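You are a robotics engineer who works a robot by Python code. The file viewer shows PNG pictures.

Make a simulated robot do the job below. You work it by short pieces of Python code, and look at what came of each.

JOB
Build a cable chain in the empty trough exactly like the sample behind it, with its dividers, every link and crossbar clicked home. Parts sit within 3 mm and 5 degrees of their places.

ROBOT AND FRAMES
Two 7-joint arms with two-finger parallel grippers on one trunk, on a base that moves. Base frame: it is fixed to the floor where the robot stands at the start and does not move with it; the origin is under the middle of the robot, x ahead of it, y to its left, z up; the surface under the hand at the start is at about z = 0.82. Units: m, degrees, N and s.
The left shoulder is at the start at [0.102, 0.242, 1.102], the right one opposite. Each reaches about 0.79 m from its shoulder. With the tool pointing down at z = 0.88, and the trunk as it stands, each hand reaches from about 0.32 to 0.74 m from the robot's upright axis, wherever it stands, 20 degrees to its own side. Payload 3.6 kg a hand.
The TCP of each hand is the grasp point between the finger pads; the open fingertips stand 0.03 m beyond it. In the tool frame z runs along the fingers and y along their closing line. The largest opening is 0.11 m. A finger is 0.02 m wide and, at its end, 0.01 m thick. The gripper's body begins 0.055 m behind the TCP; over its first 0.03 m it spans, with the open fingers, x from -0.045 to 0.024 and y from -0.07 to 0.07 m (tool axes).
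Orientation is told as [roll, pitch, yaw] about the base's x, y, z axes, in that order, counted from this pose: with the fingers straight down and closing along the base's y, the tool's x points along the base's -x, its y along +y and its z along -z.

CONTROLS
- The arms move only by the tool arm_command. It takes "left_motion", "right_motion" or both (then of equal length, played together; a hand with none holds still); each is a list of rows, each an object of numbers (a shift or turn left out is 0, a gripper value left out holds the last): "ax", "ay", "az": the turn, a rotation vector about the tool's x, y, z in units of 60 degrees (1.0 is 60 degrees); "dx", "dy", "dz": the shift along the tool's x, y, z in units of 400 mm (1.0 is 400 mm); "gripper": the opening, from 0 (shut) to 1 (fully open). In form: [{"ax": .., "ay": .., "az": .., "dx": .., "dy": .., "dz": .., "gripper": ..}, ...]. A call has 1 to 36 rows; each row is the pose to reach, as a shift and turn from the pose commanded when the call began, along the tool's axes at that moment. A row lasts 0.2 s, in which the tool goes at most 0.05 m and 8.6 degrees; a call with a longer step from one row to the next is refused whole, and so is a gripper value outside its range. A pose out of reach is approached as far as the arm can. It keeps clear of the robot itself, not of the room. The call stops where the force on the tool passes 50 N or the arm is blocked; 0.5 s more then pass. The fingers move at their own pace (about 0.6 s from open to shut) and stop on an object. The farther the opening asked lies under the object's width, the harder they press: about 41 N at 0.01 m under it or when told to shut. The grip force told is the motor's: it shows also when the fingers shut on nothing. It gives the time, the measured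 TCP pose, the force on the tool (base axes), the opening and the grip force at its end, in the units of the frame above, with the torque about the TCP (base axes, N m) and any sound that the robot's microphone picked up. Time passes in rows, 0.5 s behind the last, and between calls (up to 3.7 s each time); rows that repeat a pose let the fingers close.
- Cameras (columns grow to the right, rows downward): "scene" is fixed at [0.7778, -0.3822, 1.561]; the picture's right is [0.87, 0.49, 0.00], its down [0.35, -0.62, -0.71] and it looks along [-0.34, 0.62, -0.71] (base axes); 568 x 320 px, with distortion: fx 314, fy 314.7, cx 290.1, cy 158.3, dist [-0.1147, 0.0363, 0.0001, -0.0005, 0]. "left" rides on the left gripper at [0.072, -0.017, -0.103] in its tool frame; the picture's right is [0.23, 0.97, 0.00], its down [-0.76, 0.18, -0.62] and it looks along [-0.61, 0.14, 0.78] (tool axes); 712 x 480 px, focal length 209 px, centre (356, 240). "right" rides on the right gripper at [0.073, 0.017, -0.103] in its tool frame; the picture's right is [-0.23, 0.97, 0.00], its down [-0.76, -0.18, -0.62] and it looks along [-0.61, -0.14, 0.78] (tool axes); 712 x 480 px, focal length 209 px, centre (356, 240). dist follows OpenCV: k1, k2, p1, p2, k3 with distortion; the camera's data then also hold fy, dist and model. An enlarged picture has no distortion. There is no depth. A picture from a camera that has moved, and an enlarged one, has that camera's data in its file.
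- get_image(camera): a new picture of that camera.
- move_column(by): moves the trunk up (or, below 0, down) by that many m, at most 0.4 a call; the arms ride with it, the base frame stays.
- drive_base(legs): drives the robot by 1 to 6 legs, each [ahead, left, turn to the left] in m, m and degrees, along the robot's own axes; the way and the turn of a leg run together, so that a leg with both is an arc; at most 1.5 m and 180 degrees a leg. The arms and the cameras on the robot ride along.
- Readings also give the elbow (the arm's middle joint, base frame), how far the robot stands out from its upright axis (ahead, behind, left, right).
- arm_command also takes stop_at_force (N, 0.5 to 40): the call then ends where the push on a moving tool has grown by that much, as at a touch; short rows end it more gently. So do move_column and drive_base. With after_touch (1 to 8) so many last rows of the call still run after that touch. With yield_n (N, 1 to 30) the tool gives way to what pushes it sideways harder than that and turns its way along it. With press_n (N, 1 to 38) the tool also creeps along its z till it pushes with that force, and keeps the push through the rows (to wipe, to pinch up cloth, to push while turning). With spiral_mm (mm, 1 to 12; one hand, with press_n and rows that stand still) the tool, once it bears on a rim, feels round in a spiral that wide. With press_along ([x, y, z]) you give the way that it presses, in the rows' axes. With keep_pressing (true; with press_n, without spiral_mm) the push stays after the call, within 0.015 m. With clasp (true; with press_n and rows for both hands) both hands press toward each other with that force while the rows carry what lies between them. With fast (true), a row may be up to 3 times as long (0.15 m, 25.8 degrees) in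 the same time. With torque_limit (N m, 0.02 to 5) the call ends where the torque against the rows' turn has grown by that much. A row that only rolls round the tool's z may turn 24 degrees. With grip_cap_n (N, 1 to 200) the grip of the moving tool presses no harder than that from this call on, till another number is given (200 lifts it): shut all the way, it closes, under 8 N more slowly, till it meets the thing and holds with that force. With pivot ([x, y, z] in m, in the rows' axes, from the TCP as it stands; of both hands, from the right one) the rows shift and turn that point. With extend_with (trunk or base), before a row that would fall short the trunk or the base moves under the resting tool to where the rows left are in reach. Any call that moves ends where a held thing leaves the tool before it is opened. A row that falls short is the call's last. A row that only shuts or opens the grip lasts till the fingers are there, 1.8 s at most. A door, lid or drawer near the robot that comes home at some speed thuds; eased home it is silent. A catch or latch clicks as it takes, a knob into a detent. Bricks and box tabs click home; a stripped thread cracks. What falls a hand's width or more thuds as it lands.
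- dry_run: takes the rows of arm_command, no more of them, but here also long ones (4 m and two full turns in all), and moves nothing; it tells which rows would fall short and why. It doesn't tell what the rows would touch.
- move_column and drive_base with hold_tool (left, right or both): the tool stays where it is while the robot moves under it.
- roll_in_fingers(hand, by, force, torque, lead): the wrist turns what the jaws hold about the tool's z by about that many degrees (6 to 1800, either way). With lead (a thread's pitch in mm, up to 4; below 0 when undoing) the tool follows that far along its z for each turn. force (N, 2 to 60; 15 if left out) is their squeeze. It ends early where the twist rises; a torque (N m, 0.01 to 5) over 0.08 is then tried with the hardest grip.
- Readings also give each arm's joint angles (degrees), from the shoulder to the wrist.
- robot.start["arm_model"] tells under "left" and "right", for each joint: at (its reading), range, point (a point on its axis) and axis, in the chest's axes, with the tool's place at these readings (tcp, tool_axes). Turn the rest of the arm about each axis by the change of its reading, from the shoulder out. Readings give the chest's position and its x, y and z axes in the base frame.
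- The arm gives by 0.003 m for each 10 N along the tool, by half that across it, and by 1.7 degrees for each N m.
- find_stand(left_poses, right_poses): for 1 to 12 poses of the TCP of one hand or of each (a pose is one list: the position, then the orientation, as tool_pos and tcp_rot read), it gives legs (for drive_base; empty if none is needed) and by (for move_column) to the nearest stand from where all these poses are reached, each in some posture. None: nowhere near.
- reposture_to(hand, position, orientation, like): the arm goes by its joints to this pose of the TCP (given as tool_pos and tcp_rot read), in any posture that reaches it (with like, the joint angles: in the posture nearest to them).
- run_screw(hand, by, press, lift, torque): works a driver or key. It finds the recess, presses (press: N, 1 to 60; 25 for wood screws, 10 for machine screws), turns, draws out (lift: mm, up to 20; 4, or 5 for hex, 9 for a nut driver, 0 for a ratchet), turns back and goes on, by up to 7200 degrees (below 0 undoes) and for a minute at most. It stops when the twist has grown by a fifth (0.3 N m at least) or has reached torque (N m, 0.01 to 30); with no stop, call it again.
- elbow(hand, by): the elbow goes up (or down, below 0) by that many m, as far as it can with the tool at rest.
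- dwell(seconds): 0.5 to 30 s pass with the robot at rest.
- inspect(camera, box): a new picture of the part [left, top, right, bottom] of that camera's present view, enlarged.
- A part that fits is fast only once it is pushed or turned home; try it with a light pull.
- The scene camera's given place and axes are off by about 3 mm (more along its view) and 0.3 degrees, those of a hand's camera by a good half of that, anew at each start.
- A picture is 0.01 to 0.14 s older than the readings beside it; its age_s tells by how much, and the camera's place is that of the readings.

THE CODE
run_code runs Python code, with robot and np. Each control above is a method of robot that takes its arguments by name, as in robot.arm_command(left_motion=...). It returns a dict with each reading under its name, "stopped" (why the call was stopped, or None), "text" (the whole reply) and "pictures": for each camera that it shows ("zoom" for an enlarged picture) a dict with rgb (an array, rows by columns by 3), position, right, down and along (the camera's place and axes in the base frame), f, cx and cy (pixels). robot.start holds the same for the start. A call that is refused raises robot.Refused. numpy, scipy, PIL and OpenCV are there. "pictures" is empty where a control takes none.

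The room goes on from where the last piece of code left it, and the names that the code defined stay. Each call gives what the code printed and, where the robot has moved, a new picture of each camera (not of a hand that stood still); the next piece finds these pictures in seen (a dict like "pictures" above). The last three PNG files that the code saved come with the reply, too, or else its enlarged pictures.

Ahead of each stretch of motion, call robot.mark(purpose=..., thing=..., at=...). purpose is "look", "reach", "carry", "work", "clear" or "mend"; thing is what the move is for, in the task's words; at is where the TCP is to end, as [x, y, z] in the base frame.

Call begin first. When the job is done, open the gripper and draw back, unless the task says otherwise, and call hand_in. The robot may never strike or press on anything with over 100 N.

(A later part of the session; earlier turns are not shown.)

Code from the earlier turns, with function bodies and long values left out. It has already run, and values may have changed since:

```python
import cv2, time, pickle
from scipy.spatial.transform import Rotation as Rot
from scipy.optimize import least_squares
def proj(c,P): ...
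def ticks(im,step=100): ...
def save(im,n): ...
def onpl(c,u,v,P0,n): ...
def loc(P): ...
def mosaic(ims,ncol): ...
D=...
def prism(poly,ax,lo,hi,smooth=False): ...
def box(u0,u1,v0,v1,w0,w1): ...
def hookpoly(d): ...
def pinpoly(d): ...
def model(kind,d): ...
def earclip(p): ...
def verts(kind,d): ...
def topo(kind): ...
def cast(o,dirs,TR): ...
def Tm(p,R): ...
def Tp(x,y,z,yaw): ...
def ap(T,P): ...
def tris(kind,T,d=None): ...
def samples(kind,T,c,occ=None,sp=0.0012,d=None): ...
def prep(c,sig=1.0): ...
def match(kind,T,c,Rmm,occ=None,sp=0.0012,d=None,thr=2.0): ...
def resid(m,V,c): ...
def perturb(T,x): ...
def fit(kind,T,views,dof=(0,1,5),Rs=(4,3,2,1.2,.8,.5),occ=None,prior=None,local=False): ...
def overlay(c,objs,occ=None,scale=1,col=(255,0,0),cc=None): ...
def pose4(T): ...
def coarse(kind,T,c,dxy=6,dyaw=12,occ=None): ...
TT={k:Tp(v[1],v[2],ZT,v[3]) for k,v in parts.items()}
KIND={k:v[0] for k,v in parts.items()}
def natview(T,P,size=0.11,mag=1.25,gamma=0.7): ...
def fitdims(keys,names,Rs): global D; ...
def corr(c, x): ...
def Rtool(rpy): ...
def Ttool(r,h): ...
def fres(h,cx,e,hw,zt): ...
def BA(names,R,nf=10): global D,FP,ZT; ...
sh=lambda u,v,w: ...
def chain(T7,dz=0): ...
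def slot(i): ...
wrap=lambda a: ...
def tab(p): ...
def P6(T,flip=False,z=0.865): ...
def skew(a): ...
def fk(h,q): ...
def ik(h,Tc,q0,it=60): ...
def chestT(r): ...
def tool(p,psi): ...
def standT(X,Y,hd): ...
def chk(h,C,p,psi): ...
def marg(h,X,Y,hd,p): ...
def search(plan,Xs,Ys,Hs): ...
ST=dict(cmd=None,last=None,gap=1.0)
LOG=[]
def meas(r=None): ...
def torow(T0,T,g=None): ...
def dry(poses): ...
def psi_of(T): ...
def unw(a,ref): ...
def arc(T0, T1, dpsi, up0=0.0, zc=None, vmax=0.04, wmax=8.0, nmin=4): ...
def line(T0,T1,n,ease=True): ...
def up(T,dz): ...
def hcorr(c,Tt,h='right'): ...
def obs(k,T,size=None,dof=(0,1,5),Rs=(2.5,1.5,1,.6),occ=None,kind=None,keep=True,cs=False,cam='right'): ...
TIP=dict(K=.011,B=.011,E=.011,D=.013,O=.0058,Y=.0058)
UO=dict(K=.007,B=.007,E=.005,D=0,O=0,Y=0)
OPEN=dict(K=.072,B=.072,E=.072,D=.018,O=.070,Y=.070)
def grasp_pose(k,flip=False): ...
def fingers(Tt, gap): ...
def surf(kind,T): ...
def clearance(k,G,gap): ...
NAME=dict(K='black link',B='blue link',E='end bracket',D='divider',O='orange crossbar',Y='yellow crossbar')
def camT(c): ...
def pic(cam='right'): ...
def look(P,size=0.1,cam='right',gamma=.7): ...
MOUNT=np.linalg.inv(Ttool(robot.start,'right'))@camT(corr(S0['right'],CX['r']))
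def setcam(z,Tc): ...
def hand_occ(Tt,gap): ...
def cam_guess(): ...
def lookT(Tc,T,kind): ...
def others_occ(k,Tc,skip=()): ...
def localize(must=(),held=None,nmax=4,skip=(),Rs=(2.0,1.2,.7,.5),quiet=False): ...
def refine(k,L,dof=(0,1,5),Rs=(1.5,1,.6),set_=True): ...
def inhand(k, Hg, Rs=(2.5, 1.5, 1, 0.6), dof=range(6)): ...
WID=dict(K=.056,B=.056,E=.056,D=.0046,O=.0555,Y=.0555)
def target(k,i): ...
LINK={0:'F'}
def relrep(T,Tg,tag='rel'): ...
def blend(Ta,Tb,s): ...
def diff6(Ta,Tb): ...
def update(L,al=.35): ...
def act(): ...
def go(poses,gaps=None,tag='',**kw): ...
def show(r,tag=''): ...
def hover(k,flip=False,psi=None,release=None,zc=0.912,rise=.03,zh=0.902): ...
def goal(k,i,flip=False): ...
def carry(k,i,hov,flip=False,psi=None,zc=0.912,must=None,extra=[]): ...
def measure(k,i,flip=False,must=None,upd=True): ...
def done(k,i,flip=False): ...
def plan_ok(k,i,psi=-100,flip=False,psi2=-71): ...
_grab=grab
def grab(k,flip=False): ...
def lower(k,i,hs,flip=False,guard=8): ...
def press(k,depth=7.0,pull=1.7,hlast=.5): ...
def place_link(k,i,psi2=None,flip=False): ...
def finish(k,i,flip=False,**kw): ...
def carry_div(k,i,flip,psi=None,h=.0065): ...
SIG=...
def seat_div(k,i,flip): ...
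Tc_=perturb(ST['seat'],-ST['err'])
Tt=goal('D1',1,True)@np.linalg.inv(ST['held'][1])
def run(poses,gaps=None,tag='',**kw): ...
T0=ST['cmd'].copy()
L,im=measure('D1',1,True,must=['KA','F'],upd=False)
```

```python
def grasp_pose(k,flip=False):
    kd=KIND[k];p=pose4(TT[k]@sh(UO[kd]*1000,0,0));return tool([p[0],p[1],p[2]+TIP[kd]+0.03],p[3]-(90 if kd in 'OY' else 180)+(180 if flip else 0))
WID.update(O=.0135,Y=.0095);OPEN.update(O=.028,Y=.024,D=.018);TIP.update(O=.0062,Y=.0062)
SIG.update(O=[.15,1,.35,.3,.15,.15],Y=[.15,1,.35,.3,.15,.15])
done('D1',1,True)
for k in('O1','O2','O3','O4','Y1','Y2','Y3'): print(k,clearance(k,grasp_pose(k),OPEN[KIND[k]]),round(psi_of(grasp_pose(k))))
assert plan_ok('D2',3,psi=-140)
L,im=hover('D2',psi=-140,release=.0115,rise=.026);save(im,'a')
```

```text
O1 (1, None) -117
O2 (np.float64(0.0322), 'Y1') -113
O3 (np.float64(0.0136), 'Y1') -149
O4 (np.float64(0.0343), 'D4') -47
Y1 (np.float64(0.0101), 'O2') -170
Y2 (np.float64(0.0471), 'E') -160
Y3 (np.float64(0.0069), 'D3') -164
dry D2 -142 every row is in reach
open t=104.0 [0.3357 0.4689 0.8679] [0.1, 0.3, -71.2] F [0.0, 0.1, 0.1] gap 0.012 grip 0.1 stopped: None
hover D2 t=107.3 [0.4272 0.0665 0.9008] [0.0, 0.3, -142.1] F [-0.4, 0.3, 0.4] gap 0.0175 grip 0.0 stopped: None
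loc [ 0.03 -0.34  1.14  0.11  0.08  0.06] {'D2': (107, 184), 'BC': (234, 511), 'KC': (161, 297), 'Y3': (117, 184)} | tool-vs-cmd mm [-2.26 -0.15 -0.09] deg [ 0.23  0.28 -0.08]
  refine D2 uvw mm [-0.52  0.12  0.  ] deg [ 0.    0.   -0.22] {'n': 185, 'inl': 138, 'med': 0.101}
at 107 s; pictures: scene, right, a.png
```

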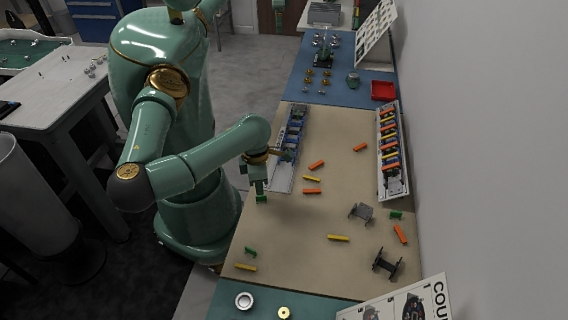

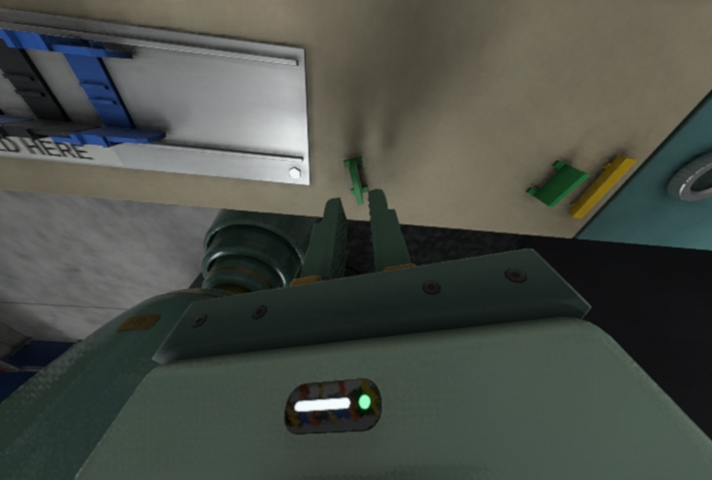

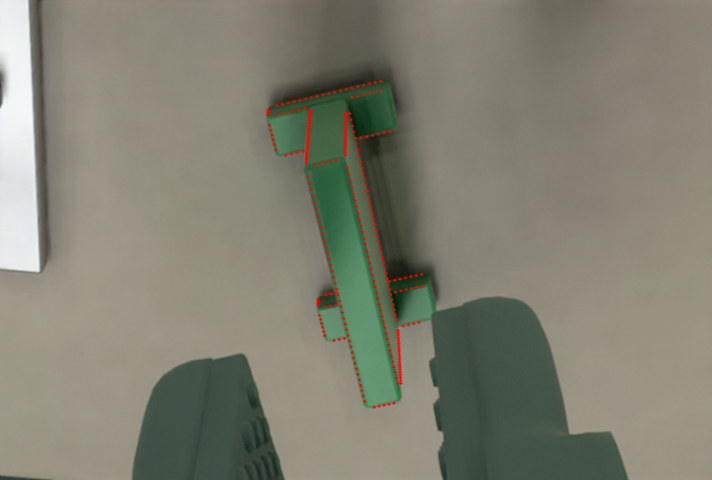

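```python
def measure(k,i,flip=False,must=None,upd=True):
    H,im1=inhand(k,ST['Hg'] if KIND[k] in 'DOY' else ST['held'][1]);ST['held']=(k,H)
    must=must or ([LINK[i-1]] if KIND[k] in 'KBE' else [LINK[i],LINK[i-1]])
    L=localize(must=must,held=ST['held'])
    if upd: update(L)
    T,im2=refine(must[0],L,set_=False,dof=(0,1,5))
    if KIND[k] in 'DOY': ST['goal']=T@np.linalg.inv(TT[must[0]])@goal(k,i,flip)
    else: ST['goal']=goal(k,i,flip)
    ST['rel']=relrep(L['Tt']@H,ST['goal'])
    return L,mosaic([im1,im2],2)
def carry_small(k,i,flip,psi=None,h=.0065,must=None):
    ST['Hg']=ST['held'][1].copy();Tt=goal(k,i,flip)@np.linalg.inv(ST['held'][1]);div=KIND[k]=='D'
    Hv=up(Tt,.036 if div else .018)
    a0=unw(psi_of(ST['cmd']),ST['psi']);a1=unw(psi_of(Hv),-100 if psi is None else psi);ST['psi']=a1
    path=arc(ST['cmd'],Hv,a1-a0,up0=.030,zc=max(.914,Hv[2,3]+.008))+[up(Tt,z) for z in((.027,.018,.011) if div else (.012,))+(h+.0015,h+.0003,h)]
    robot.mark(purpose='carry',thing=NAME[KIND[k]],at=[float(v) for v in Tt[:3,3]])
    ST['err']=np.zeros(6);r=run(path,None,'carry '+k);assert not r['stopped']
    return measure(k,i,flip,must=must)
def centre(k,i,flip,h,tol,gain=1.0,nmax=3,must=None):
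    im=None
    for n in range(nmax):
        e=ST['rel'];d=e[:2,3]*1000
        if abs(d[0])<=tol[0] and abs(d[1])<=tol[1]: return True,im
        yaw=np.degrees(np.arctan2(e[1,0],e[0,0]))
        dw=-(ST['goal'][:3,:2]@d)*gain;dz=min(h-e[2,3]*1000,0)
        T=perturb(ST['cmd'],[dw[0],dw[1],dz,0,0,-yaw*.7 if abs(yaw)>.35 else 0])
        r=run([T,T],None,'centre');assert not r['stopped']
        L,im=measure(k,i,flip,upd=False,must=must)
    d=ST['rel'][:2,3]*1000;return abs(d[0])<=tol[0]*1.3 and abs(d[1])<=tol[1]*1.3,im
def sink(k,i,flip,over=1.5,guard=5,must=None):
    e=ST['rel'];h=e[2,3]*1000;T0=ST['cmd'].copy();dw=-(ST['goal'][:3,:2]@e[:2,3]*1000)*.5
    zs=np.linspace(0,h+over,max(int(np.ceil((h+over)/1.6)),2)+1)[1:]
    r=run([perturb(T0,[dw[0],dw[1],-z,0,0,0]) for z in zs],None,'sink '+k,stop_at_force=guard)
    L,im=measure(k,i,flip,upd=False,must=must);return r,im
grab('D2');L,im=carry_small('D2',3,False);save(im,'a')
ok,im=centre('D2',3,False,5.0,(.3,.3));assert ok
r,im=sink('D2',3,False);save(im,'a')
```

```text
grab D2 t=109.2 [0.4304 0.0682 0.8646] [0.0, 0.1, -142.5] F [1.0, -0.4, 0.4] gap 0.0038 grip 41.4 stopped: None
carry D2 t=113.1 [0.3652 0.3835 0.8742] [0.1, 0.0, -70.9] F [-0.2, 0.1, 0.4] gap 0.0038 grip 41.1 stopped: None
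inhand D2 [-1.5   0.01  0.15 -0.   -0.01  0.07] inl 67 / 89 origin [-1.5  -0.01 43.85]
loc [ 0.44  0.95  0.42  0.03  0.1  -0.14] {'KB': (169, 215), 'BA': (292, 390), 'KA': (131, 245), 'D1': (48, 74)} | tool-vs-cmd mm [0.44 1.45 0.63] deg [0.05 0.02 0.11]
  refine KB uvw mm [-0.17 -0.05  0.  ] deg [0.   0.   0.08] {'n': 215, 'inl': 173, 'med': 0.078}
rel uvw [-0.88 -1.34  6.02] rpy [ 0.05 -0.03 -0.12]
centre t=113.6 [0.3635 0.3855 0.8728] [0.1, 0.0, -70.9] F [0.5, -0.1, -0.4] gap 0.0038 grip 41.2 stopped: None
inhand D2 [ 0.07 -0.22 -0.07  0.03 -0.02 -0.06] inl 58 / 94 origin [ 0.07  0.22 44.07]
loc [ 0.78  0.01 -0.07  0.06  0.11 -0.17] {'KB': (175, 223), 'BA': (367, 467), 'KA': (148, 277), 'D1': (47, 78)} | tool-vs-cmd mm [0.27 1.15 0.21] deg [0.08 0.01 0.08]
  refine KB uvw mm [-0.16 -0.07  0.  ] deg [0.   0.   0.12] {'n': 221, 'inl': 177, 'med': 0.081}
rel uvw [ 1.54 -0.38  4.98] rpy [ 0.13 -0.04 -0.3 ]
centre t=114.1 [0.3644 0.3837 0.8723] [0.1, 0.0, -71.0] F [0.6, -0.2, 0.7] gap 0.0038 grip 41.2 stopped: None
inhand D2 [ 0.06 -0.21 -0.06  0.03 -0.02 -0.06] inl 58 / 94 origin [ 0.06  0.21 44.06]
loc [-0.32  1.06  0.4   0.03  0.12 -0.12] {'KB': (189, 240), 'BA': (349, 429), 'KA': (146, 277), 'D1': (43, 72)} | tool-vs-cmd mm [0.69 0.86 0.52] deg [0.11 0.01 0.14]
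  refine KB uvw mm [-0.17 -0.05  0.  ] deg [0.   0.   0.04] {'n': 241, 'inl': 192, 'med': 0.09}
rel uvw [0.42 0.3  4.66] rpy [ 0.16 -0.03 -0.28]
centre t=114.6 [0.3643 0.3837 0.8723] [0.1, 0.0, -71.0] F [0.3, 0.6, -0.2] gap 0.0038 grip 40.9 stopped: None
inhand D2 [ 0.07 -0.21 -0.06  0.03 -0.02 -0.06] inl 61 / 94 origin [ 0.07  0.21 44.06]
loc [-0.15  0.64  0.41  0.02  0.12 -0.08] {'KB': (193, 246), 'BA': (327, 428), 'KA': (146, 274), 'D1': (49, 73)} | tool-vs-cmd mm [0.73 0.55 0.48] deg [ 0.13 -0.01  0.1 ]
  refine KB uvw mm [-0.16 -0.05  0.  ] deg [0.   0.   0.05] {'n': 245, 'inl': 192, 'med': 0.091}
rel uvw [0.02 0.32 4.71] rpy [ 0.18 -0.01 -0.24]
sink D2 t=115.9 [0.3647 0.3834 0.8728] [0.1, 0.0, -71.0] F [-0.3, -0.2, 0.6] gap 0.0038 grip 40.8 stopped: stopped in row 4 (right hand): the force on the tool changed by as much as was asked; the commanded pose now lies on the row's line, as far along as the tool got
   >> stopped in row 4 (right hand): the force on the tool changed by as much as was asked; the commanded pose now lies on the row's line, as far along as the tool got
inhand D2 [ 0.08 -0.22 -0.05  0.03 -0.02 -0.07] inl 60 / 94 origin [ 0.08  0.22 44.05]
loc [-0.13  0.22 -0.51  0.04  0.12 -0.03] {'KB': (192, 242), 'BA': (333, 429), 'KA': (144, 270), 'D1': (43, 72)} | tool-vs-cmd mm [0.75 0.59 1.38] deg [ 0.1  -0.03  0.09]
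  refine KB uvw mm [-0.17 -0.04  0.  ] deg [0.   0.   0.07] {'n': 244, 'inl': 196, 'med': 0.082}
rel uvw [0.04 0.09 3.36] rpy [ 0.15  0.01 -0.27]
at 116 s; pictures: scene, right, a.png
```

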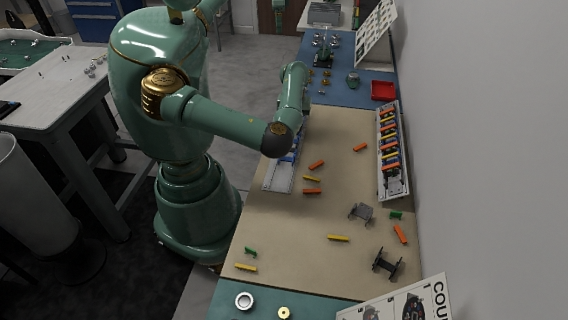

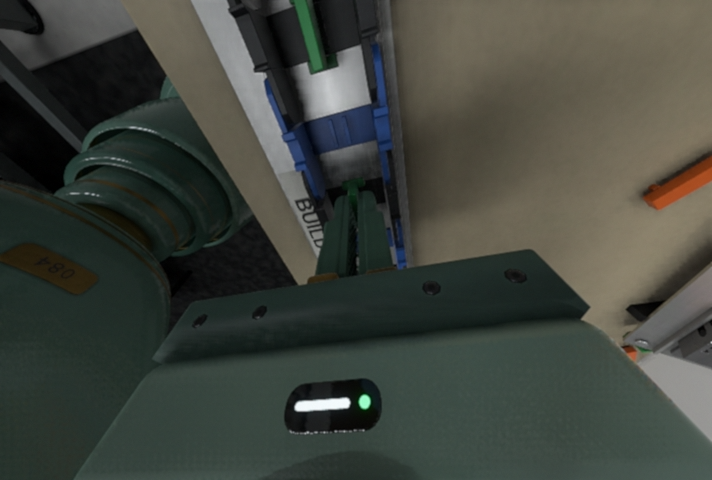

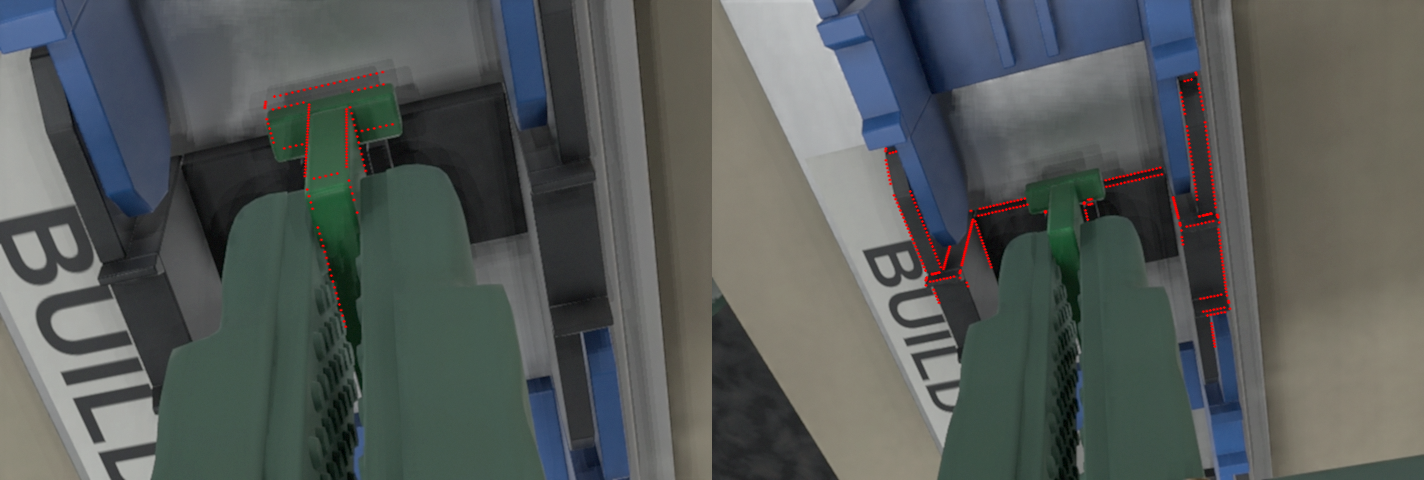

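```python
def inhand(k,Hg,Rs=(1.0,.6,.45),quiet=False):
    kd=KIND[k];Tc=cam_guess();Tt=Tc@np.linalg.inv(MOUNT);z=setcam(lookT(Tc,Tt@Hg,kd),MOUNT);prep(z,1.3)
    occ=hand_occ(np.eye(4),ST['last']['right_finger_gap']+.001);V0=verts(kd,D)
    b=cv2.GaussianBlur(z['blur'],(0,0),1.0)
    if kd in 'DOYB': b=b-b.mean(2,keepdims=True)*.75
    gx=cv2.Sobel(b,cv2.CV_32F,1,0)/8;gy=cv2.Sobel(b,cv2.CV_32F,0,1)/8
    I,J,S,sil=samples(kd,Hg,z,occ,.0008);V=ap(Hg,V0);P=V[I]*(1-S[:,None])+V[J]*S[:,None]
    tg=proj(z,P+(V[J]-V[I])*1e-3)-proj(z,P);tg/=np.linalg.norm(tg,axis=1,keepdims=True)
    G=np.array([(a,0,0) for a in np.arange(-4,4.01,.1)])/1000;q=proj(z,P[None]+G[:,None]).astype(np.float32)
    a=cv2.remap(gx,q[...,0],q[...,1],cv2.INTER_LINEAR)*(-tg[None,:,1,None])+cv2.remap(gy,q[...,0],q[...,1],cv2.INTER_LINEAR)*tg[None,:,0,None]
    s=np.minimum(np.linalg.norm(a,axis=2),12).mean(1);H=Tm(G[s.argmax()],np.eye(3))@Hg
    for R in Rs:
        m=match(kd,H,z,R,occ);e=np.linalg.inv(Hg)@H;x0=np.r_[e[:3,3]*1000,np.degrees(Rot.from_matrix(e[:3,:3]).as_rotvec())]
        def f(x):
            r=resid(m,ap(Hg@perturb(np.eye(4),x),V0),z)*m['w'];s=R/4
            return np.r_[x/np.array(SIG[kd])*.2,np.sign(r)*s*np.sqrt(np.log1p((r/s)**2))]
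        x=x0+least_squares(lambda d:f(x0+d),np.zeros(6),max_nfev=30).x;H=Hg@perturb(np.eye(4),x)
    r=np.abs(resid(m,ap(H,V0),z));print('inhand',k,'scan %.1f'%(G[s.argmax(),0]*1000),x.round(2),'inl',int((r<.25).sum()),'/',m['N'])
    return H,overlay(z,[(kd,H)],occ)
SIG['D'][0]=2;SIG['O'][1]=2;SIG['Y'][1]=2
L,im=measure('D2',3,False,upd=False);save(im[:,:712],'a')
```

```text
inhand D2 scan -1.3 [-1.43  0.01  0.05 -0.    0.01  0.05] inl 74 / 90
loc [-0.16  0.21 -0.5   0.04  0.1  -0.03] {'KB': (182, 237), 'BA': (333, 429), 'KA': (143, 271), 'D1': (43, 72)} | tool-vs-cmd mm [0.75 0.58 1.38] deg [ 0.09 -0.03  0.09]
  refine KB uvw mm [-0.18 -0.04  0.  ] deg [0.   0.   0.05] {'n': 240, 'inl': 191, 'med': 0.084}
rel uvw [-1.47  0.31  3.47] rpy [ 0.1   0.04 -0.13]
at 116 s; pictures: a.png
```

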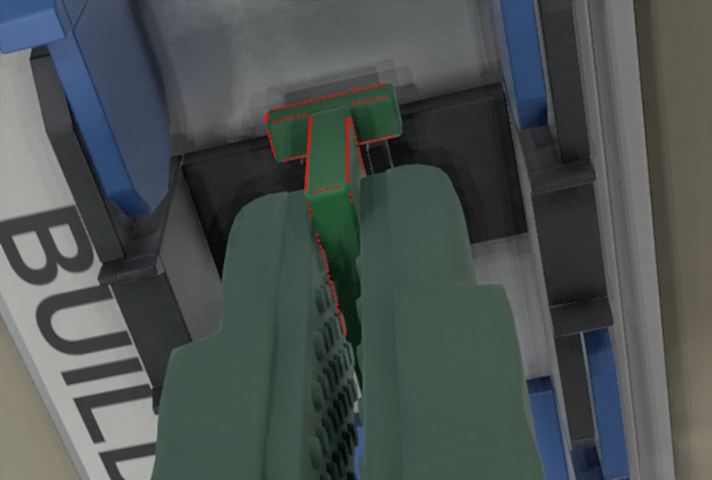

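```python
ST['cmd'][2,3]=L['Tt'][2,3]
robot.mark(purpose='mend',thing='divider',at=[float(v) for v in (ST['goal']@np.linalg.inv(ST['held'][1]))[:3,3]])
dw=-(ST['goal'][:3,:2]@ST['rel'][:2,3]*1000);T=perturb(ST['cmd'],[dw[0],dw[1],1.2,0,0,0])
r=run([T,T],None,'shift');L,im=measure('D2',3,False,upd=False)
ok,im=centre('D2',3,False,4.5,(.35,.4),nmax=1);assert ok
robot.mark(purpose='carry',thing='divider',at=[float(v) for v in (ST['goal']@np.linalg.inv(ST['held'][1]))[:3,3]])
r,im=sink('D2',3,False);save(im[:,:712],'a')
```

```text
shift t=116.3 [0.3633 0.3851 0.8733] [0.1, 0.0, -70.9] F [-0.8, 0.2, -0.4] gap 0.0038 grip 41.0 stopped: None
inhand D2 scan -1.3 [-1.45  0.04  0.06 -0.01  0.01  0.06] inl 74 / 89
loc [ 0.56  0.34 -0.99  0.03  0.11 -0.1 ] {'KB': (188, 236), 'BA': (337, 430), 'KA': (135, 276), 'D1': (42, 73)} | tool-vs-cmd mm [0.02 0.06 0.84] deg [ 0.07 -0.03  0.07]
  refine KB uvw mm [-0.17 -0.04  0.  ] deg [0.   0.   0.04] {'n': 238, 'inl': 197, 'med': 0.092}
rel uvw [-0.76  0.54  3.84] rpy [ 0.08  0.04 -0.09]
centre t=116.8 [0.3653 0.3853 0.8724] [0.1, 0.0, -70.9] F [0.5, 0.6, -0.4] gap 0.0038 grip 41.1 stopped: None
inhand D2 scan -1.5 [-1.47 -0.02  0.06 -0.    0.01  0.04] inl 78 / 89
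loc [-0.48  0.84 -0.18  0.05  0.14 -0.11] {'KB': (174, 219), 'BA': (350, 486), 'KA': (132, 258), 'D1': (51, 77)} | tool-vs-cmd mm [0.32 0.44 0.83] deg [0.07 0.   0.07]
  refine KB uvw mm [-0.14 -0.05  0.  ] deg [0.   0.   0.07] {'n': 219, 'inl': 172, 'med': 0.084}
rel uvw [ 0.28 -0.44  3.86] rpy [ 0.09 -0.   -0.14]
sink D2 t=118.0 [0.3642 0.3853 0.8717] [0.1, 0.0, -70.9] F [0.2, -0.1, 0.8] gap 0.0038 grip 41.1 stopped: stopped in row 4 (right hand): the force on the tool changed by as much as was asked; the commanded pose now lies on the row's line, as far along as the tool got
   >> stopped in row 4 (right hand): the force on the tool changed by as much as was asked; the commanded pose now lies on the row's line, as far along as the tool got
inhand D2 scan -1.5 [-1.47 -0.03  0.06  0.    0.    0.04] inl 75 / 89
loc [ 0.02  1.24 -0.07  0.04  0.12 -0.11] {'KB': (165, 212), 'BA': (346, 486), 'KA': (134, 262), 'D1': (55, 83)} | tool-vs-cmd mm [1.15 0.73 0.36] deg [0.04 0.01 0.08]
  refine KB uvw mm [-0.16 -0.04  0.  ] deg [0.   0.   0.08] {'n': 212, 'inl': 162, 'med': 0.08}
rel uvw [ 0.99 -0.55  3.4 ] rpy [ 0.06 -0.01 -0.16]
at 118 s; pictures: scene, a.png
```

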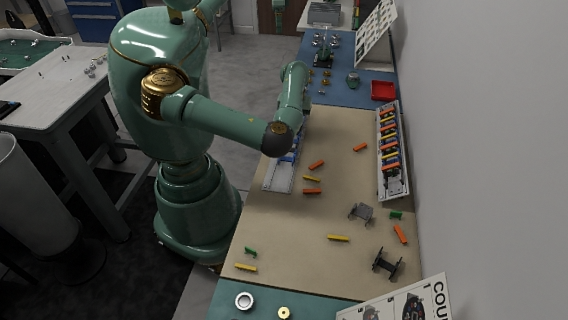

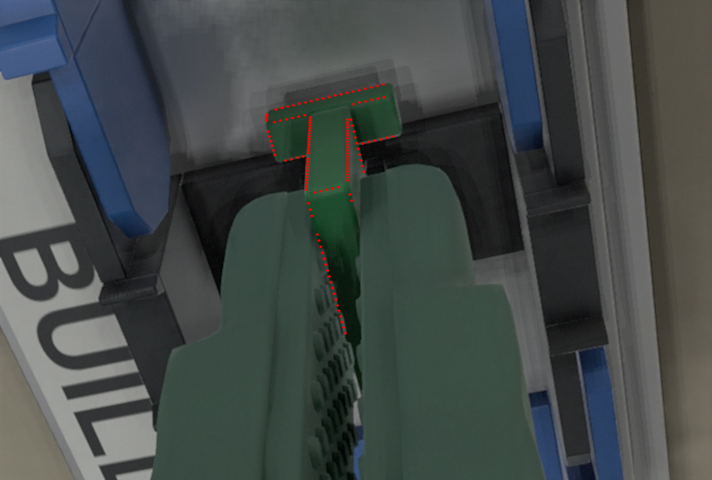

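```python
ST['cmd'][2,3]=ST['L']['Tt'][2,3]
robot.mark(purpose='mend',thing='divider',at=[float(v) for v in (ST['goal']@np.linalg.inv(ST['held'][1]))[:3,3]])
dw=-(ST['goal'][:3,:2]@ST['rel'][:2,3]*1000)*.9;T=perturb(ST['cmd'],[dw[0],dw[1],1.0,0,0,0])
r=run([T]*5,None,'shift');L,im=measure('D2',3,False,upd=False);save(im[:,:712],'a');print(pic()['age_s'])
```

```text
shift t=119.1 [0.365  0.3845 0.8722] [0.1, 0.0, -71.0] F [-0.9, 0.0, -0.1] gap 0.0038 grip 40.7 stopped: None
inhand D2 scan -1.3 [-1.43  0.02  0.05 -0.    0.01  0.06] inl 72 / 90
loc [-0.54  0.62  0.35  0.03  0.13 -0.09] {'KB': (172, 227), 'BA': (327, 423), 'KA': (147, 277), 'D1': (48, 75)} | tool-vs-cmd mm [0.64 0.97 0.  ] deg [ 0.09 -0.01  0.09]
  refine KB uvw mm [-0.18 -0.05  0.  ] deg [0.   0.   0.09] {'n': 222, 'inl': 175, 'med': 0.079}
rel uvw [-0.36 -0.19  4.39] rpy [ 0.1   0.01 -0.17]
0.096
at 119 s; pictures: scene, a.png
```

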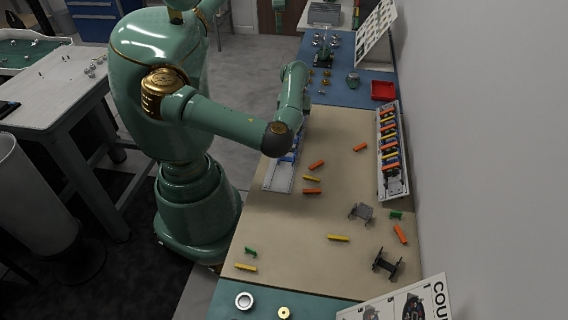

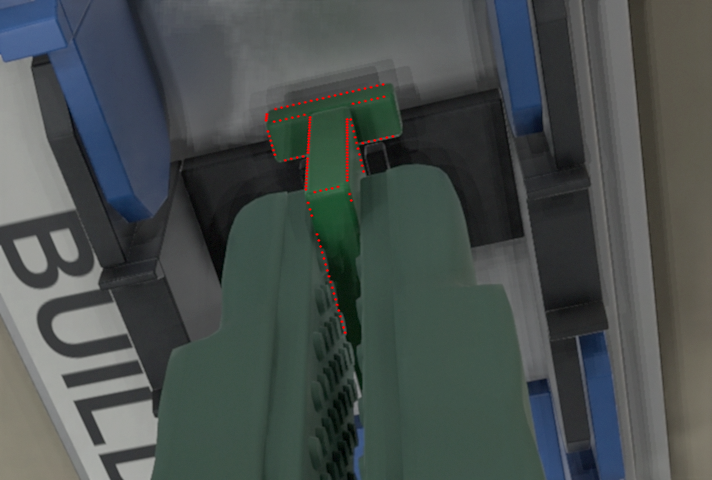

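```python
def sink(k,i,flip,over=1.5,guard=5,must=None,gain=.9):
    e=ST['rel'];h=e[2,3]*1000;T0=ST['cmd'].copy();dw=-(ST['goal'][:3,:2]@e[:2,3]*1000)*gain
    yaw=np.degrees(np.arctan2(e[1,0],e[0,0]));dy=-yaw*.8 if abs(yaw)>.25 else 0
    n0=2 if np.linalg.norm(dw)>.4 else 1
    zs=[.2*(j+1) for j in range(n0)]+list(np.linspace(.4,h+over,max(int(np.ceil((h+over)/1.6)),2)+1)[1:])+[h+over]
    r=run([perturb(T0,[dw[0],dw[1],-z,0,0,dy]) for z in zs],None,'sink '+k,stop_at_force=guard)
    L,im=measure(k,i,flip,upd=False,must=must);return r,im
robot.mark(purpose='carry',thing='divider',at=[float(v) for v in (ST['goal']@np.linalg.inv(ST['held'][1]))[:3,3]])
r,im=sink('D2',3,False,over=1.2);save(im[:,:712],'a')
```

```text
sink D2 t=120.5 [0.3643 0.3842 0.8692] [0.1, 0.0, -71.0] F [-0.6, 0.2, 3.2] gap 0.0038 grip 41.0 stopped: None
inhand D2 scan -1.3 [-1.44 -0.05  0.06  0.    0.    0.03] inl 75 / 89
loc [ 0.37  0.44 -0.68  0.03  0.1  -0.06] {'KB': (171, 225), 'BA': (376, 481), 'KA': (141, 273), 'D1': (47, 69)} | tool-vs-cmd mm [ 0.04  0.89 -0.56] deg [0.03 0.06 0.1 ]
  refine KB uvw mm [-0.14 -0.07  0.  ] deg [0.   0.   0.12] {'n': 229, 'inl': 174, 'med': 0.087}
rel uvw [-0.63 -0.03 -0.63] rpy [ 0.05 -0.06 -0.23]
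at 121 s; pictures: scene, right, a.png
```

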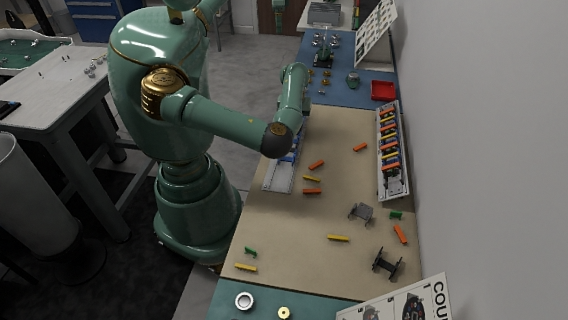

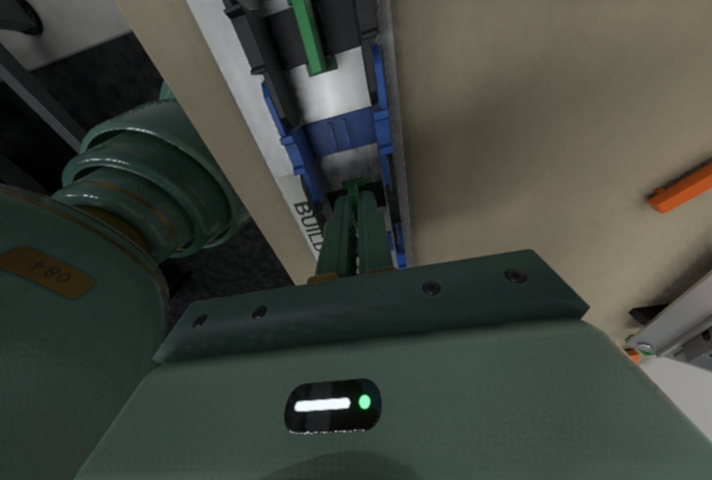

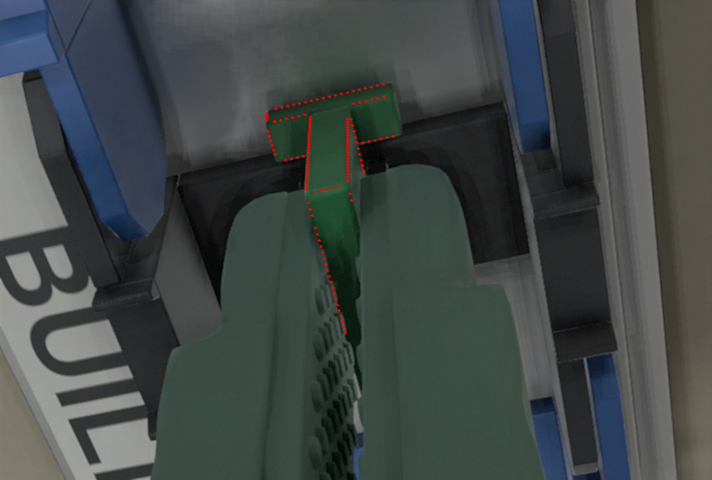

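```python
def carry_small(k,i,flip,psi=None,h=.0055,must=None):
    ST['Hg']=ST['held'][1].copy();Tt=goal(k,i,flip)@np.linalg.inv(ST['held'][1]);div=KIND[k]=='D'
    Hv=up(Tt,.036 if div else .018)
    a0=unw(psi_of(ST['cmd']),ST['psi']);a1=unw(psi_of(Hv),-100 if psi is None else psi);ST['psi']=a1
    path=arc(ST['cmd'],Hv,a1-a0,up0=.030,zc=max(.914,Hv[2,3]+.008))+[up(Tt,z) for z in((.027,.018,.011) if div else (.012,))+(h+.0015,h+.0004,h+.0001,h,h)]
    robot.mark(purpose='carry',thing=NAME[KIND[k]],at=[float(v) for v in Tt[:3,3]])
    ST['err']=np.zeros(6);r=run(path,None,'carry '+k);assert not r['stopped']
    return measure(k,i,flip,must=must)
def centre(k,i,flip,h,tol,gain=.9,nmax=1,must=None):
    im=None
    for n in range(nmax):
        e=ST['rel'];d=e[:2,3]*1000
        if abs(d[0])<=tol[0] and abs(d[1])<=tol[1]: return True,im
        yaw=np.degrees(np.arctan2(e[1,0],e[0,0]))
        dw=-(ST['goal'][:3,:2]@d)*gain;dz=min(h-e[2,3]*1000,-.3)
        T=perturb(ST['cmd'],[dw[0],dw[1],dz,0,0,-yaw*.8 if abs(yaw)>.3 else 0])
        r=run([T]*4,None,'centre');assert not r['stopped']
        L,im=measure(k,i,flip,upd=False,must=must)
    d=ST['rel'][:2,3]*1000;return abs(d[0])<=tol[0]*1.5 and abs(d[1])<=tol[1]*1.5,im
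done('D2',3)
assert plan_ok('D3',5,psi=0,flip=True)
L,im=hover('D3',flip=True,psi=0,release=.0115,rise=.026)
grab('D3',True);L,im=carry_small('D3',5,True,h=.006);save(im,'a')
```

```text
dry D3 2 every row is in reach
open t=121.1 [0.3646 0.3844 0.8659] [0.1, 0.0, -71.0] F [0.7, -0.7, 0.7] gap 0.0117 grip 0.0 stopped: None
hover D3 t=125.3 [ 0.4956 -0.0894  0.9039] [0.2, -0.1, 1.7] F [-0.2, 0.5, -0.5] gap 0.018 grip 0.0 stopped: None
loc [-0.41 -1.46  0.26  0.04  0.    0.37] {'D3': (117, 150), 'Y3': (97, 107), 'O3': (45, 200)} | tool-vs-cmd mm [ 1.32 -0.07 -1.97] deg [-0.13 -0.11 -0.37]
  refine D3 uvw mm [-0.03  0.18  0.  ] deg [0.   0.   0.54] {'n': 177, 'inl': 160, 'med': 0.09}
grab D3 t=127.3 [ 0.498  -0.0891  0.8629] [0.1, 0.0, 2.0] F [0.2, -0.2, 0.0] gap 0.0036 grip 40.6 stopped: None
carry D3 t=131.8 [0.396  0.2979 0.8734] [-0.1, 0.0, -71.1] F [0.1, 0.3, 0.4] gap 0.0036 grip 40.7 stopped: None
inhand D3 scan 0.0 [ 0.17 -0.14  0.11  0.03 -0.01  0.02] inl 60 / 81
loc [ 0.24  0.07 -0.18  0.06  0.13 -0.28] {'KC': (169, 221), 'BB': (312, 388), 'KB': (117, 245), 'D2': (40, 74)} | tool-vs-cmd mm [0.64 1.23 1.2 ] deg [0.27 0.11 0.42]
  refine KC uvw mm [-0.13 -0.04  0.  ] deg [ 0.    0.   -0.23] {'n': 223, 'inl': 181, 'med': 0.093}
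rel uvw [-0.69  0.83  4.91] rpy [-0.24  0.1  -0.17]
at 132 s; pictures: scene, right, a.png
```

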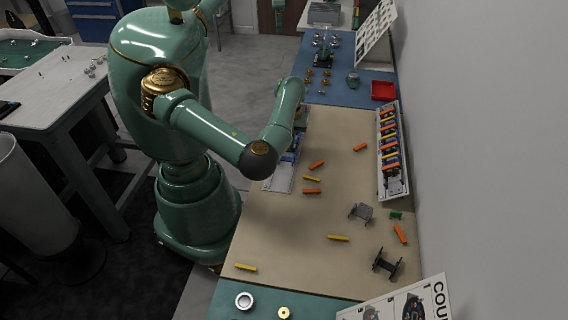

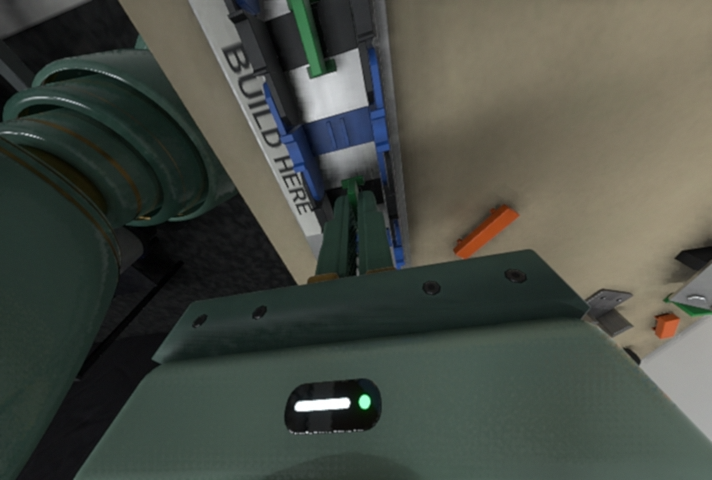

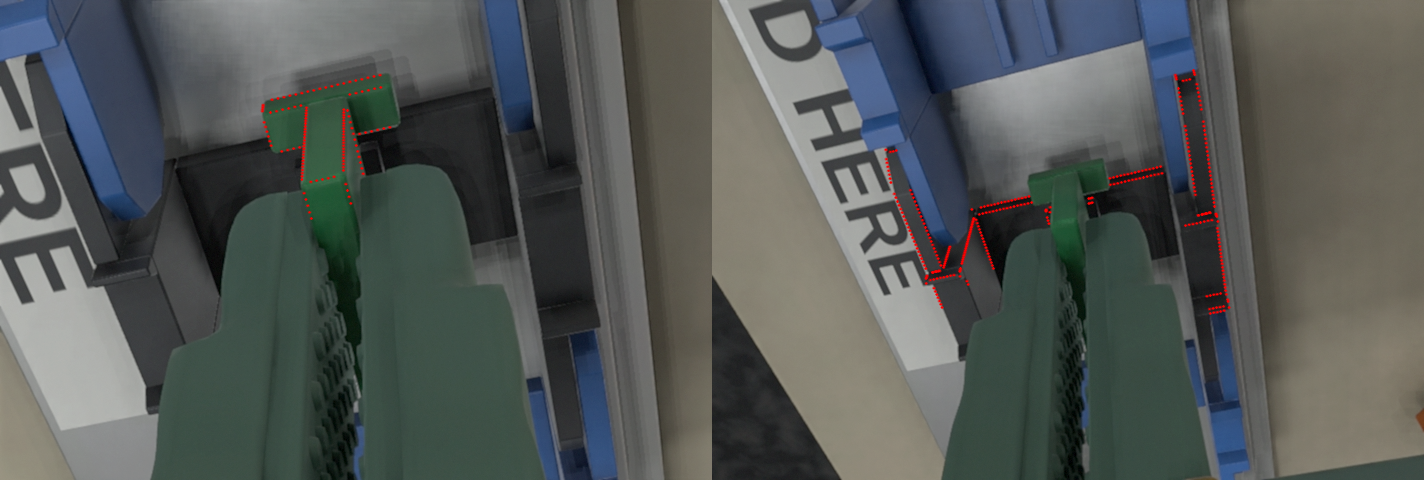

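```python
Hg0=ST['Hg'].copy();sg=list(SIG['D'])
for dz in(0,.7,1.4,2.1,2.8):
    SIG['D']=[2,.2,.05,.1,.1,.15];H,im=inhand('D3',Tm([dz*.0004,0,-dz/1000],np.eye(3))@Hg0)
    z=setcam(lookT(cam_guess(),cam_guess()@np.linalg.inv(MOUNT)@H,'D'),MOUNT);prep(z,1.3);m=match('D',H,z,.5,hand_occ(np.eye(4),.0046));r_=resid(m,ap(H,verts('D',D)),z)
    print(dz,(H[:3,3]*1000).round(2),np.mean(np.minimum(np.abs(r_),.4)*m['w']).round(4))
SIG['D']=sg;save(im,'a')
```

```text
inhand D3 scan 0.0 [ 0.2  -0.14  0.    0.03 -0.01  0.03] inl 61 / 82
0 [-0.2  -0.14 44.  ] 0.1091
inhand D3 scan 0.0 [ 0.22  0.09  0.   -0.02  0.    0.02] inl 61 / 93
0.7 [ 0.06  0.09 43.3 ] 0.1363
inhand D3 scan -0.2 [ 0.23  0.09  0.    0.01 -0.    0.01] inl 83 / 95
1.4 [ 0.33  0.09 42.6 ] 0.1209
inhand D3 scan -0.3 [ 0.25  0.17  0.    0.01 -0.   -0.  ] inl 83 / 95
2.1 [ 0.59  0.17 41.9 ] 0.1147
inhand D3 scan -0.3 [ 0.23  0.23 -0.    0.01 -0.   -0.01] inl 79 / 95
2.8 [ 0.89  0.23 41.2 ] 0.1095
at 132 s; pictures: a.png
```

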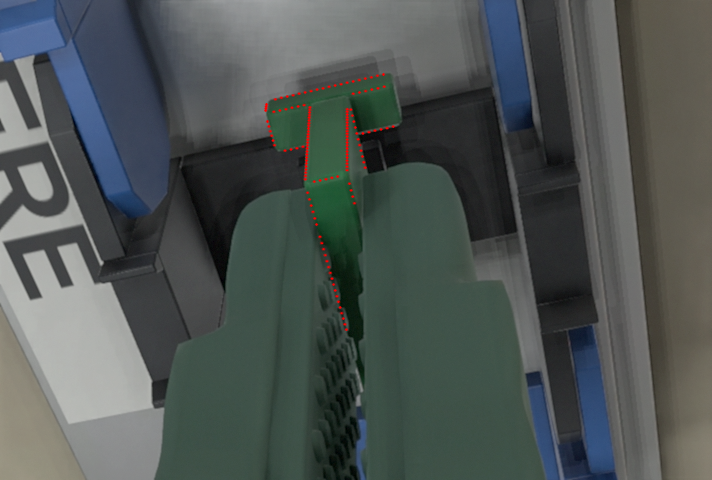

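```python
ST['Hg']=Tm([.0005,0,-.0013],np.eye(3))@Hg0
L,im=measure('D3',5,True,upd=False)
ok,im=centre('D3',5,True,4.6,(.3,.3));assert ok
r,im=sink('D3',5,True,over=1.2);save(im[:,:712],'a')
```

```text
inhand D3 scan -0.2 [ 0.18  0.09  0.05  0.   -0.    0.01] inl 80 / 94
loc [ 0.25  0.06 -0.19  0.06  0.13 -0.28] {'KC': (169, 221), 'BB': (311, 388), 'KB': (118, 245), 'D2': (39, 74)} | tool-vs-cmd mm [0.41 0.8  0.79] deg [0.18 0.07 0.27]
  refine KC uvw mm [-0.13 -0.04  0.  ] deg [ 0.    0.   -0.23] {'n': 224, 'inl': 181, 'med': 0.09}
rel uvw [-1.17  1.07  6.14] rpy [-0.27  0.11 -0.17]
centre t=132.7 [0.3946 0.2957 0.8708] [-0.1, 0.0, -71.1] F [-0.6, 0.3, -0.1] gap 0.0036 grip 40.8 stopped: None
inhand D3 scan -0.2 [ 0.21  0.05  0.05  0.02 -0.    0.03] inl 81 / 93
loc [ 0.39  1.    0.15  0.08  0.15 -0.21] {'KC': (178, 231), 'BB': (327, 408), 'KB': (117, 270), 'D2': (39, 70)} | tool-vs-cmd mm [0.56 0.48 0.99] deg [0.11 0.04 0.27]
  refine KC uvw mm [-0.16 -0.06  0.  ] deg [ 0.    0.   -0.27] {'n': 234, 'inl': 194, 'med': 0.094}
rel uvw [-0.23 -0.22  4.4 ] rpy [-0.19  0.07 -0.11]
sink D3 t=134.4 [0.3947 0.2962 0.8678] [-0.1, 0.0, -71.1] F [0.3, -0.8, 1.0] gap 0.0036 grip 41.6 stopped: stopped in row 6 (right hand): the force on the tool changed by as much as was asked; the commanded pose now lies on the row's line, as far along as the tool got
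   >> stopped in row 6 (right hand): the force on the tool changed by as much as was asked; the commanded pose now lies on the row's line, as far along as the tool got
inhand D3 scan 0.0 [ 0.1   0.1   0.02  0.01 -0.01  0.03] inl 76 / 94
loc [ 0.24  0.88 -0.18  0.04  0.11 -0.24] {'KC': (170, 230), 'BB': (318, 394), 'KB': (113, 237), 'D2': (38, 68)} | tool-vs-cmd mm [0.96 0.65 1.2 ] deg [0.13 0.06 0.24]
  refine KC uvw mm [-0.12 -0.04  0.  ] deg [ 0.    0.   -0.25] {'n': 229, 'inl': 173, 'med': 0.114}
rel uvw [-0.51  0.19 -0.08] rpy [-0.22  0.09 -0.12]
at 134 s; pictures: scene, right, a.png
```

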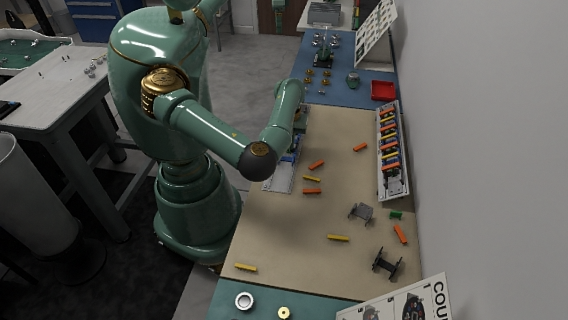

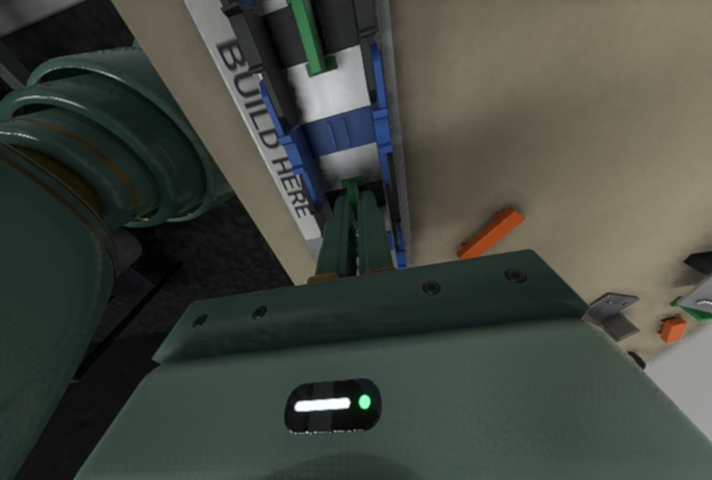

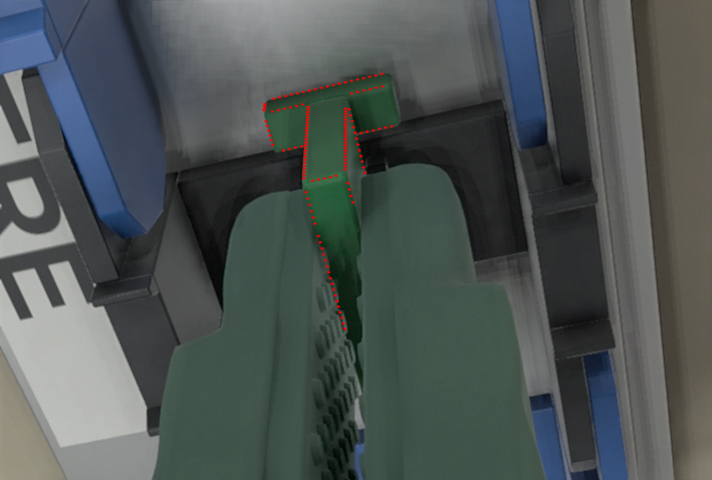

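```python
TIP.update(O=.0068,Y=.0068)
def hover(k,flip=False,psi=None,release=None,zc=0.912,rise=.03,zh=0.902):
    G=grasp_pose(k,flip);H=G.copy();H[2,3]=zh;T0=ST['cmd']
    a0=unw(psi_of(T0),ST.get('psi',-100));a1=unw(psi_of(H),-100 if psi is None else psi);ST['psi']=a1
    if release is not None:
        robot.mark(purpose='clear',thing=NAME[KIND[ST['held'][0]]],at=[float(v) for v in up(T0,rise)[:3,3]])
        r=run([T0],[release],'open');ST['held']=None
    path=arc(T0,up(H,.004),a1-a0,up0=rise,zc=zc)+[up(H,.001),up(H,.0002),H];g0=release or ST['last']['right_finger_gap'];g1=OPEN[KIND[k]];n=len(path)
    gaps=[g0+(g1-g0)*np.clip((i-2)/max(.4*n,2),0,1) for i in range(n)]
    robot.mark(purpose='reach',thing=NAME[KIND[k]],at=[float(v) for v in G[:3,3]])
    ST['err']=np.zeros(6);r=run(path,gaps,'hover '+k);assert not r['stopped']
    L=localize(must=[k],nmax=5);update(L);T,im=refine(k,L);return L,im
def grab(k,flip=False):
    ST['err']=ST['err']*np.array([.75,.75,.6,0,0,.5]);r=_grab(k,flip)
    L=localize(held=ST['held'],nmax=5);H=np.linalg.inv(L['Tt'])@TT[k];Hg=ST['held'][1].copy()
    print('  at grasp: part in tool mm',(H[:3,3]*1000).round(2),'planned',(Hg[:3,3]*1000).round(2))
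    Hg[0,3]=H[0,3];Hg[2,3]=H[2,3];ST['held']=(k,Hg);return r
done('D3',5,True);ST['cmd'][2,3]=ST['L']['Tt'][2,3]
assert plan_ok('O1',1,psi=-117,psi2=-161)
L,im=hover('O1',psi=-117,release=.0115,rise=.026,zh=.885);save(im,'a')
```

```text
dry O1 -117 every row is in reach
open t=134.9 [0.3947 0.2965 0.8676] [-0.1, -0.1, -71.1] F [-0.5, 1.0, -0.4] gap 0.0117 grip 0.1 stopped: None
hover O1 t=137.8 [0.6052 0.4295 0.8859] [0.2, 0.0, -117.2] F [-0.4, -0.2, 0.0] gap 0.0278 grip 0.1 stopped: None
loc [ 0.15 -0.33 -1.17 -0.   -0.02  0.07] {'O1': (119, 128)} | tool-vs-cmd mm [3.69 0.69 0.74] deg [-0.21 -0.01  0.01]
  refine O1 uvw mm [-0.05  0.01  0.  ] deg [ 0.    0.   -0.21] {'n': 128, 'inl': 113, 'med': 0.133}
at 138 s; pictures: scene, right, a.png
```

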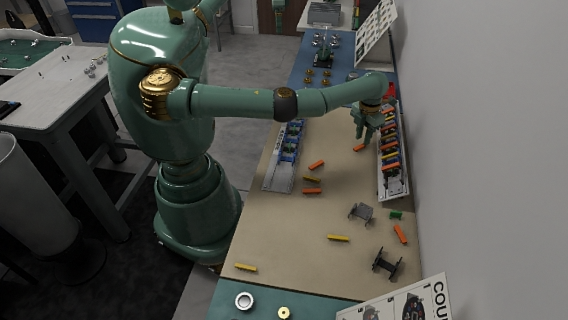

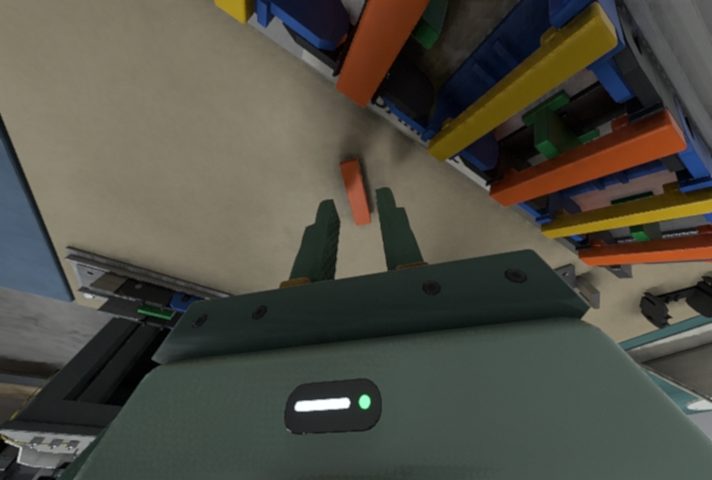

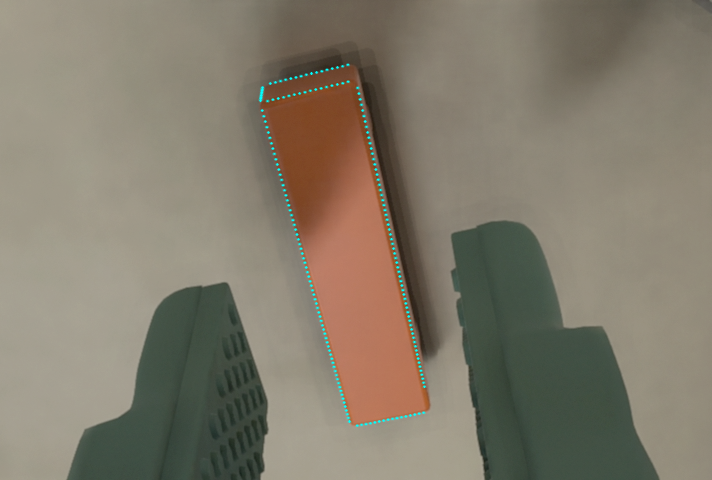

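```python
D.update(bL=27.95,bwO=6.8,bt=7.4)
ST['cmd']=perturb(ST['cmd'],[0,0,0,0,0,0]);L=localize(must=['O1','F','KA']);ST['err']=diff6(L['Tt'],ST['cmd']);T,im=refine('O1',L);print(ST['err'],L['Tt'][2,3])
grab('O1');L,im=carry_small('O1',1,True,psi=-161,h=.007,must=['KA','F','BA']);save(im,'a')
```

```text
loc [ 0.47 -0.05 -0.34 -0.01 -0.01  0.02] {'O1': (120, 128)} | tool-vs-cmd mm [ 2.8   0.55 -0.36] deg [-0.14 -0.02  0.06]
  refine O1 uvw mm [ 0. -0.  0.] deg [0.   0.   0.02] {'n': 128, 'inl': 121, 'med': 0.11}
[ 1.7617  2.2416  0.364  -0.08   -0.1129 -0.0626] 0.8851059704519959
grab O1 t=140.5 [0.6027 0.4229 0.8559] [0.2, -0.1, -117.2] F [-0.3, 0.1, -0.2] gap 0.0126 grip 41.0 stopped: None
loc [-0.36  0.14  0.93 -0.01  0.06 -0.04] {'KB': (12, 81)} | tool-vs-cmd mm [-0.54  0.12  0.18] deg [-0.12 -0.12 -0.04]
  at grasp: part in tool mm [ 2.71  0.2  36.4 ] planned [ 0.   0.  36.8]
carry O1 t=144.8 [0.3321 0.4698 0.8905] [0.0, 0.0, -161.3] F [-0.5, 0.3, 0.0] gap 0.0126 grip 40.8 stopped: None
inhand O1 scan -3.4 [-0.1  -3.27  0.46 -0.14 -0.01 -0.08] inl 66 / 73
loc [-1.08 -0.75 -0.43  0.12 -0.08 -0.07] {'KA': (169, 256), 'F': (240, 331), 'BA': (466, 623), 'KB': (283, 538)} | tool-vs-cmd mm [-1.08  0.17 -1.16] deg [0.08 0.08 0.37]
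  refine KA uvw mm [-0.08 -0.01  0.  ] deg [0.   0.   0.13] {'n': 251, 'inl': 160, 'med': 0.145}
rel uvw [-0.07 -4.32  8.62] rpy [-0.06  0.07 -0.57]
at 145 s; pictures: scene, right, a.png
```

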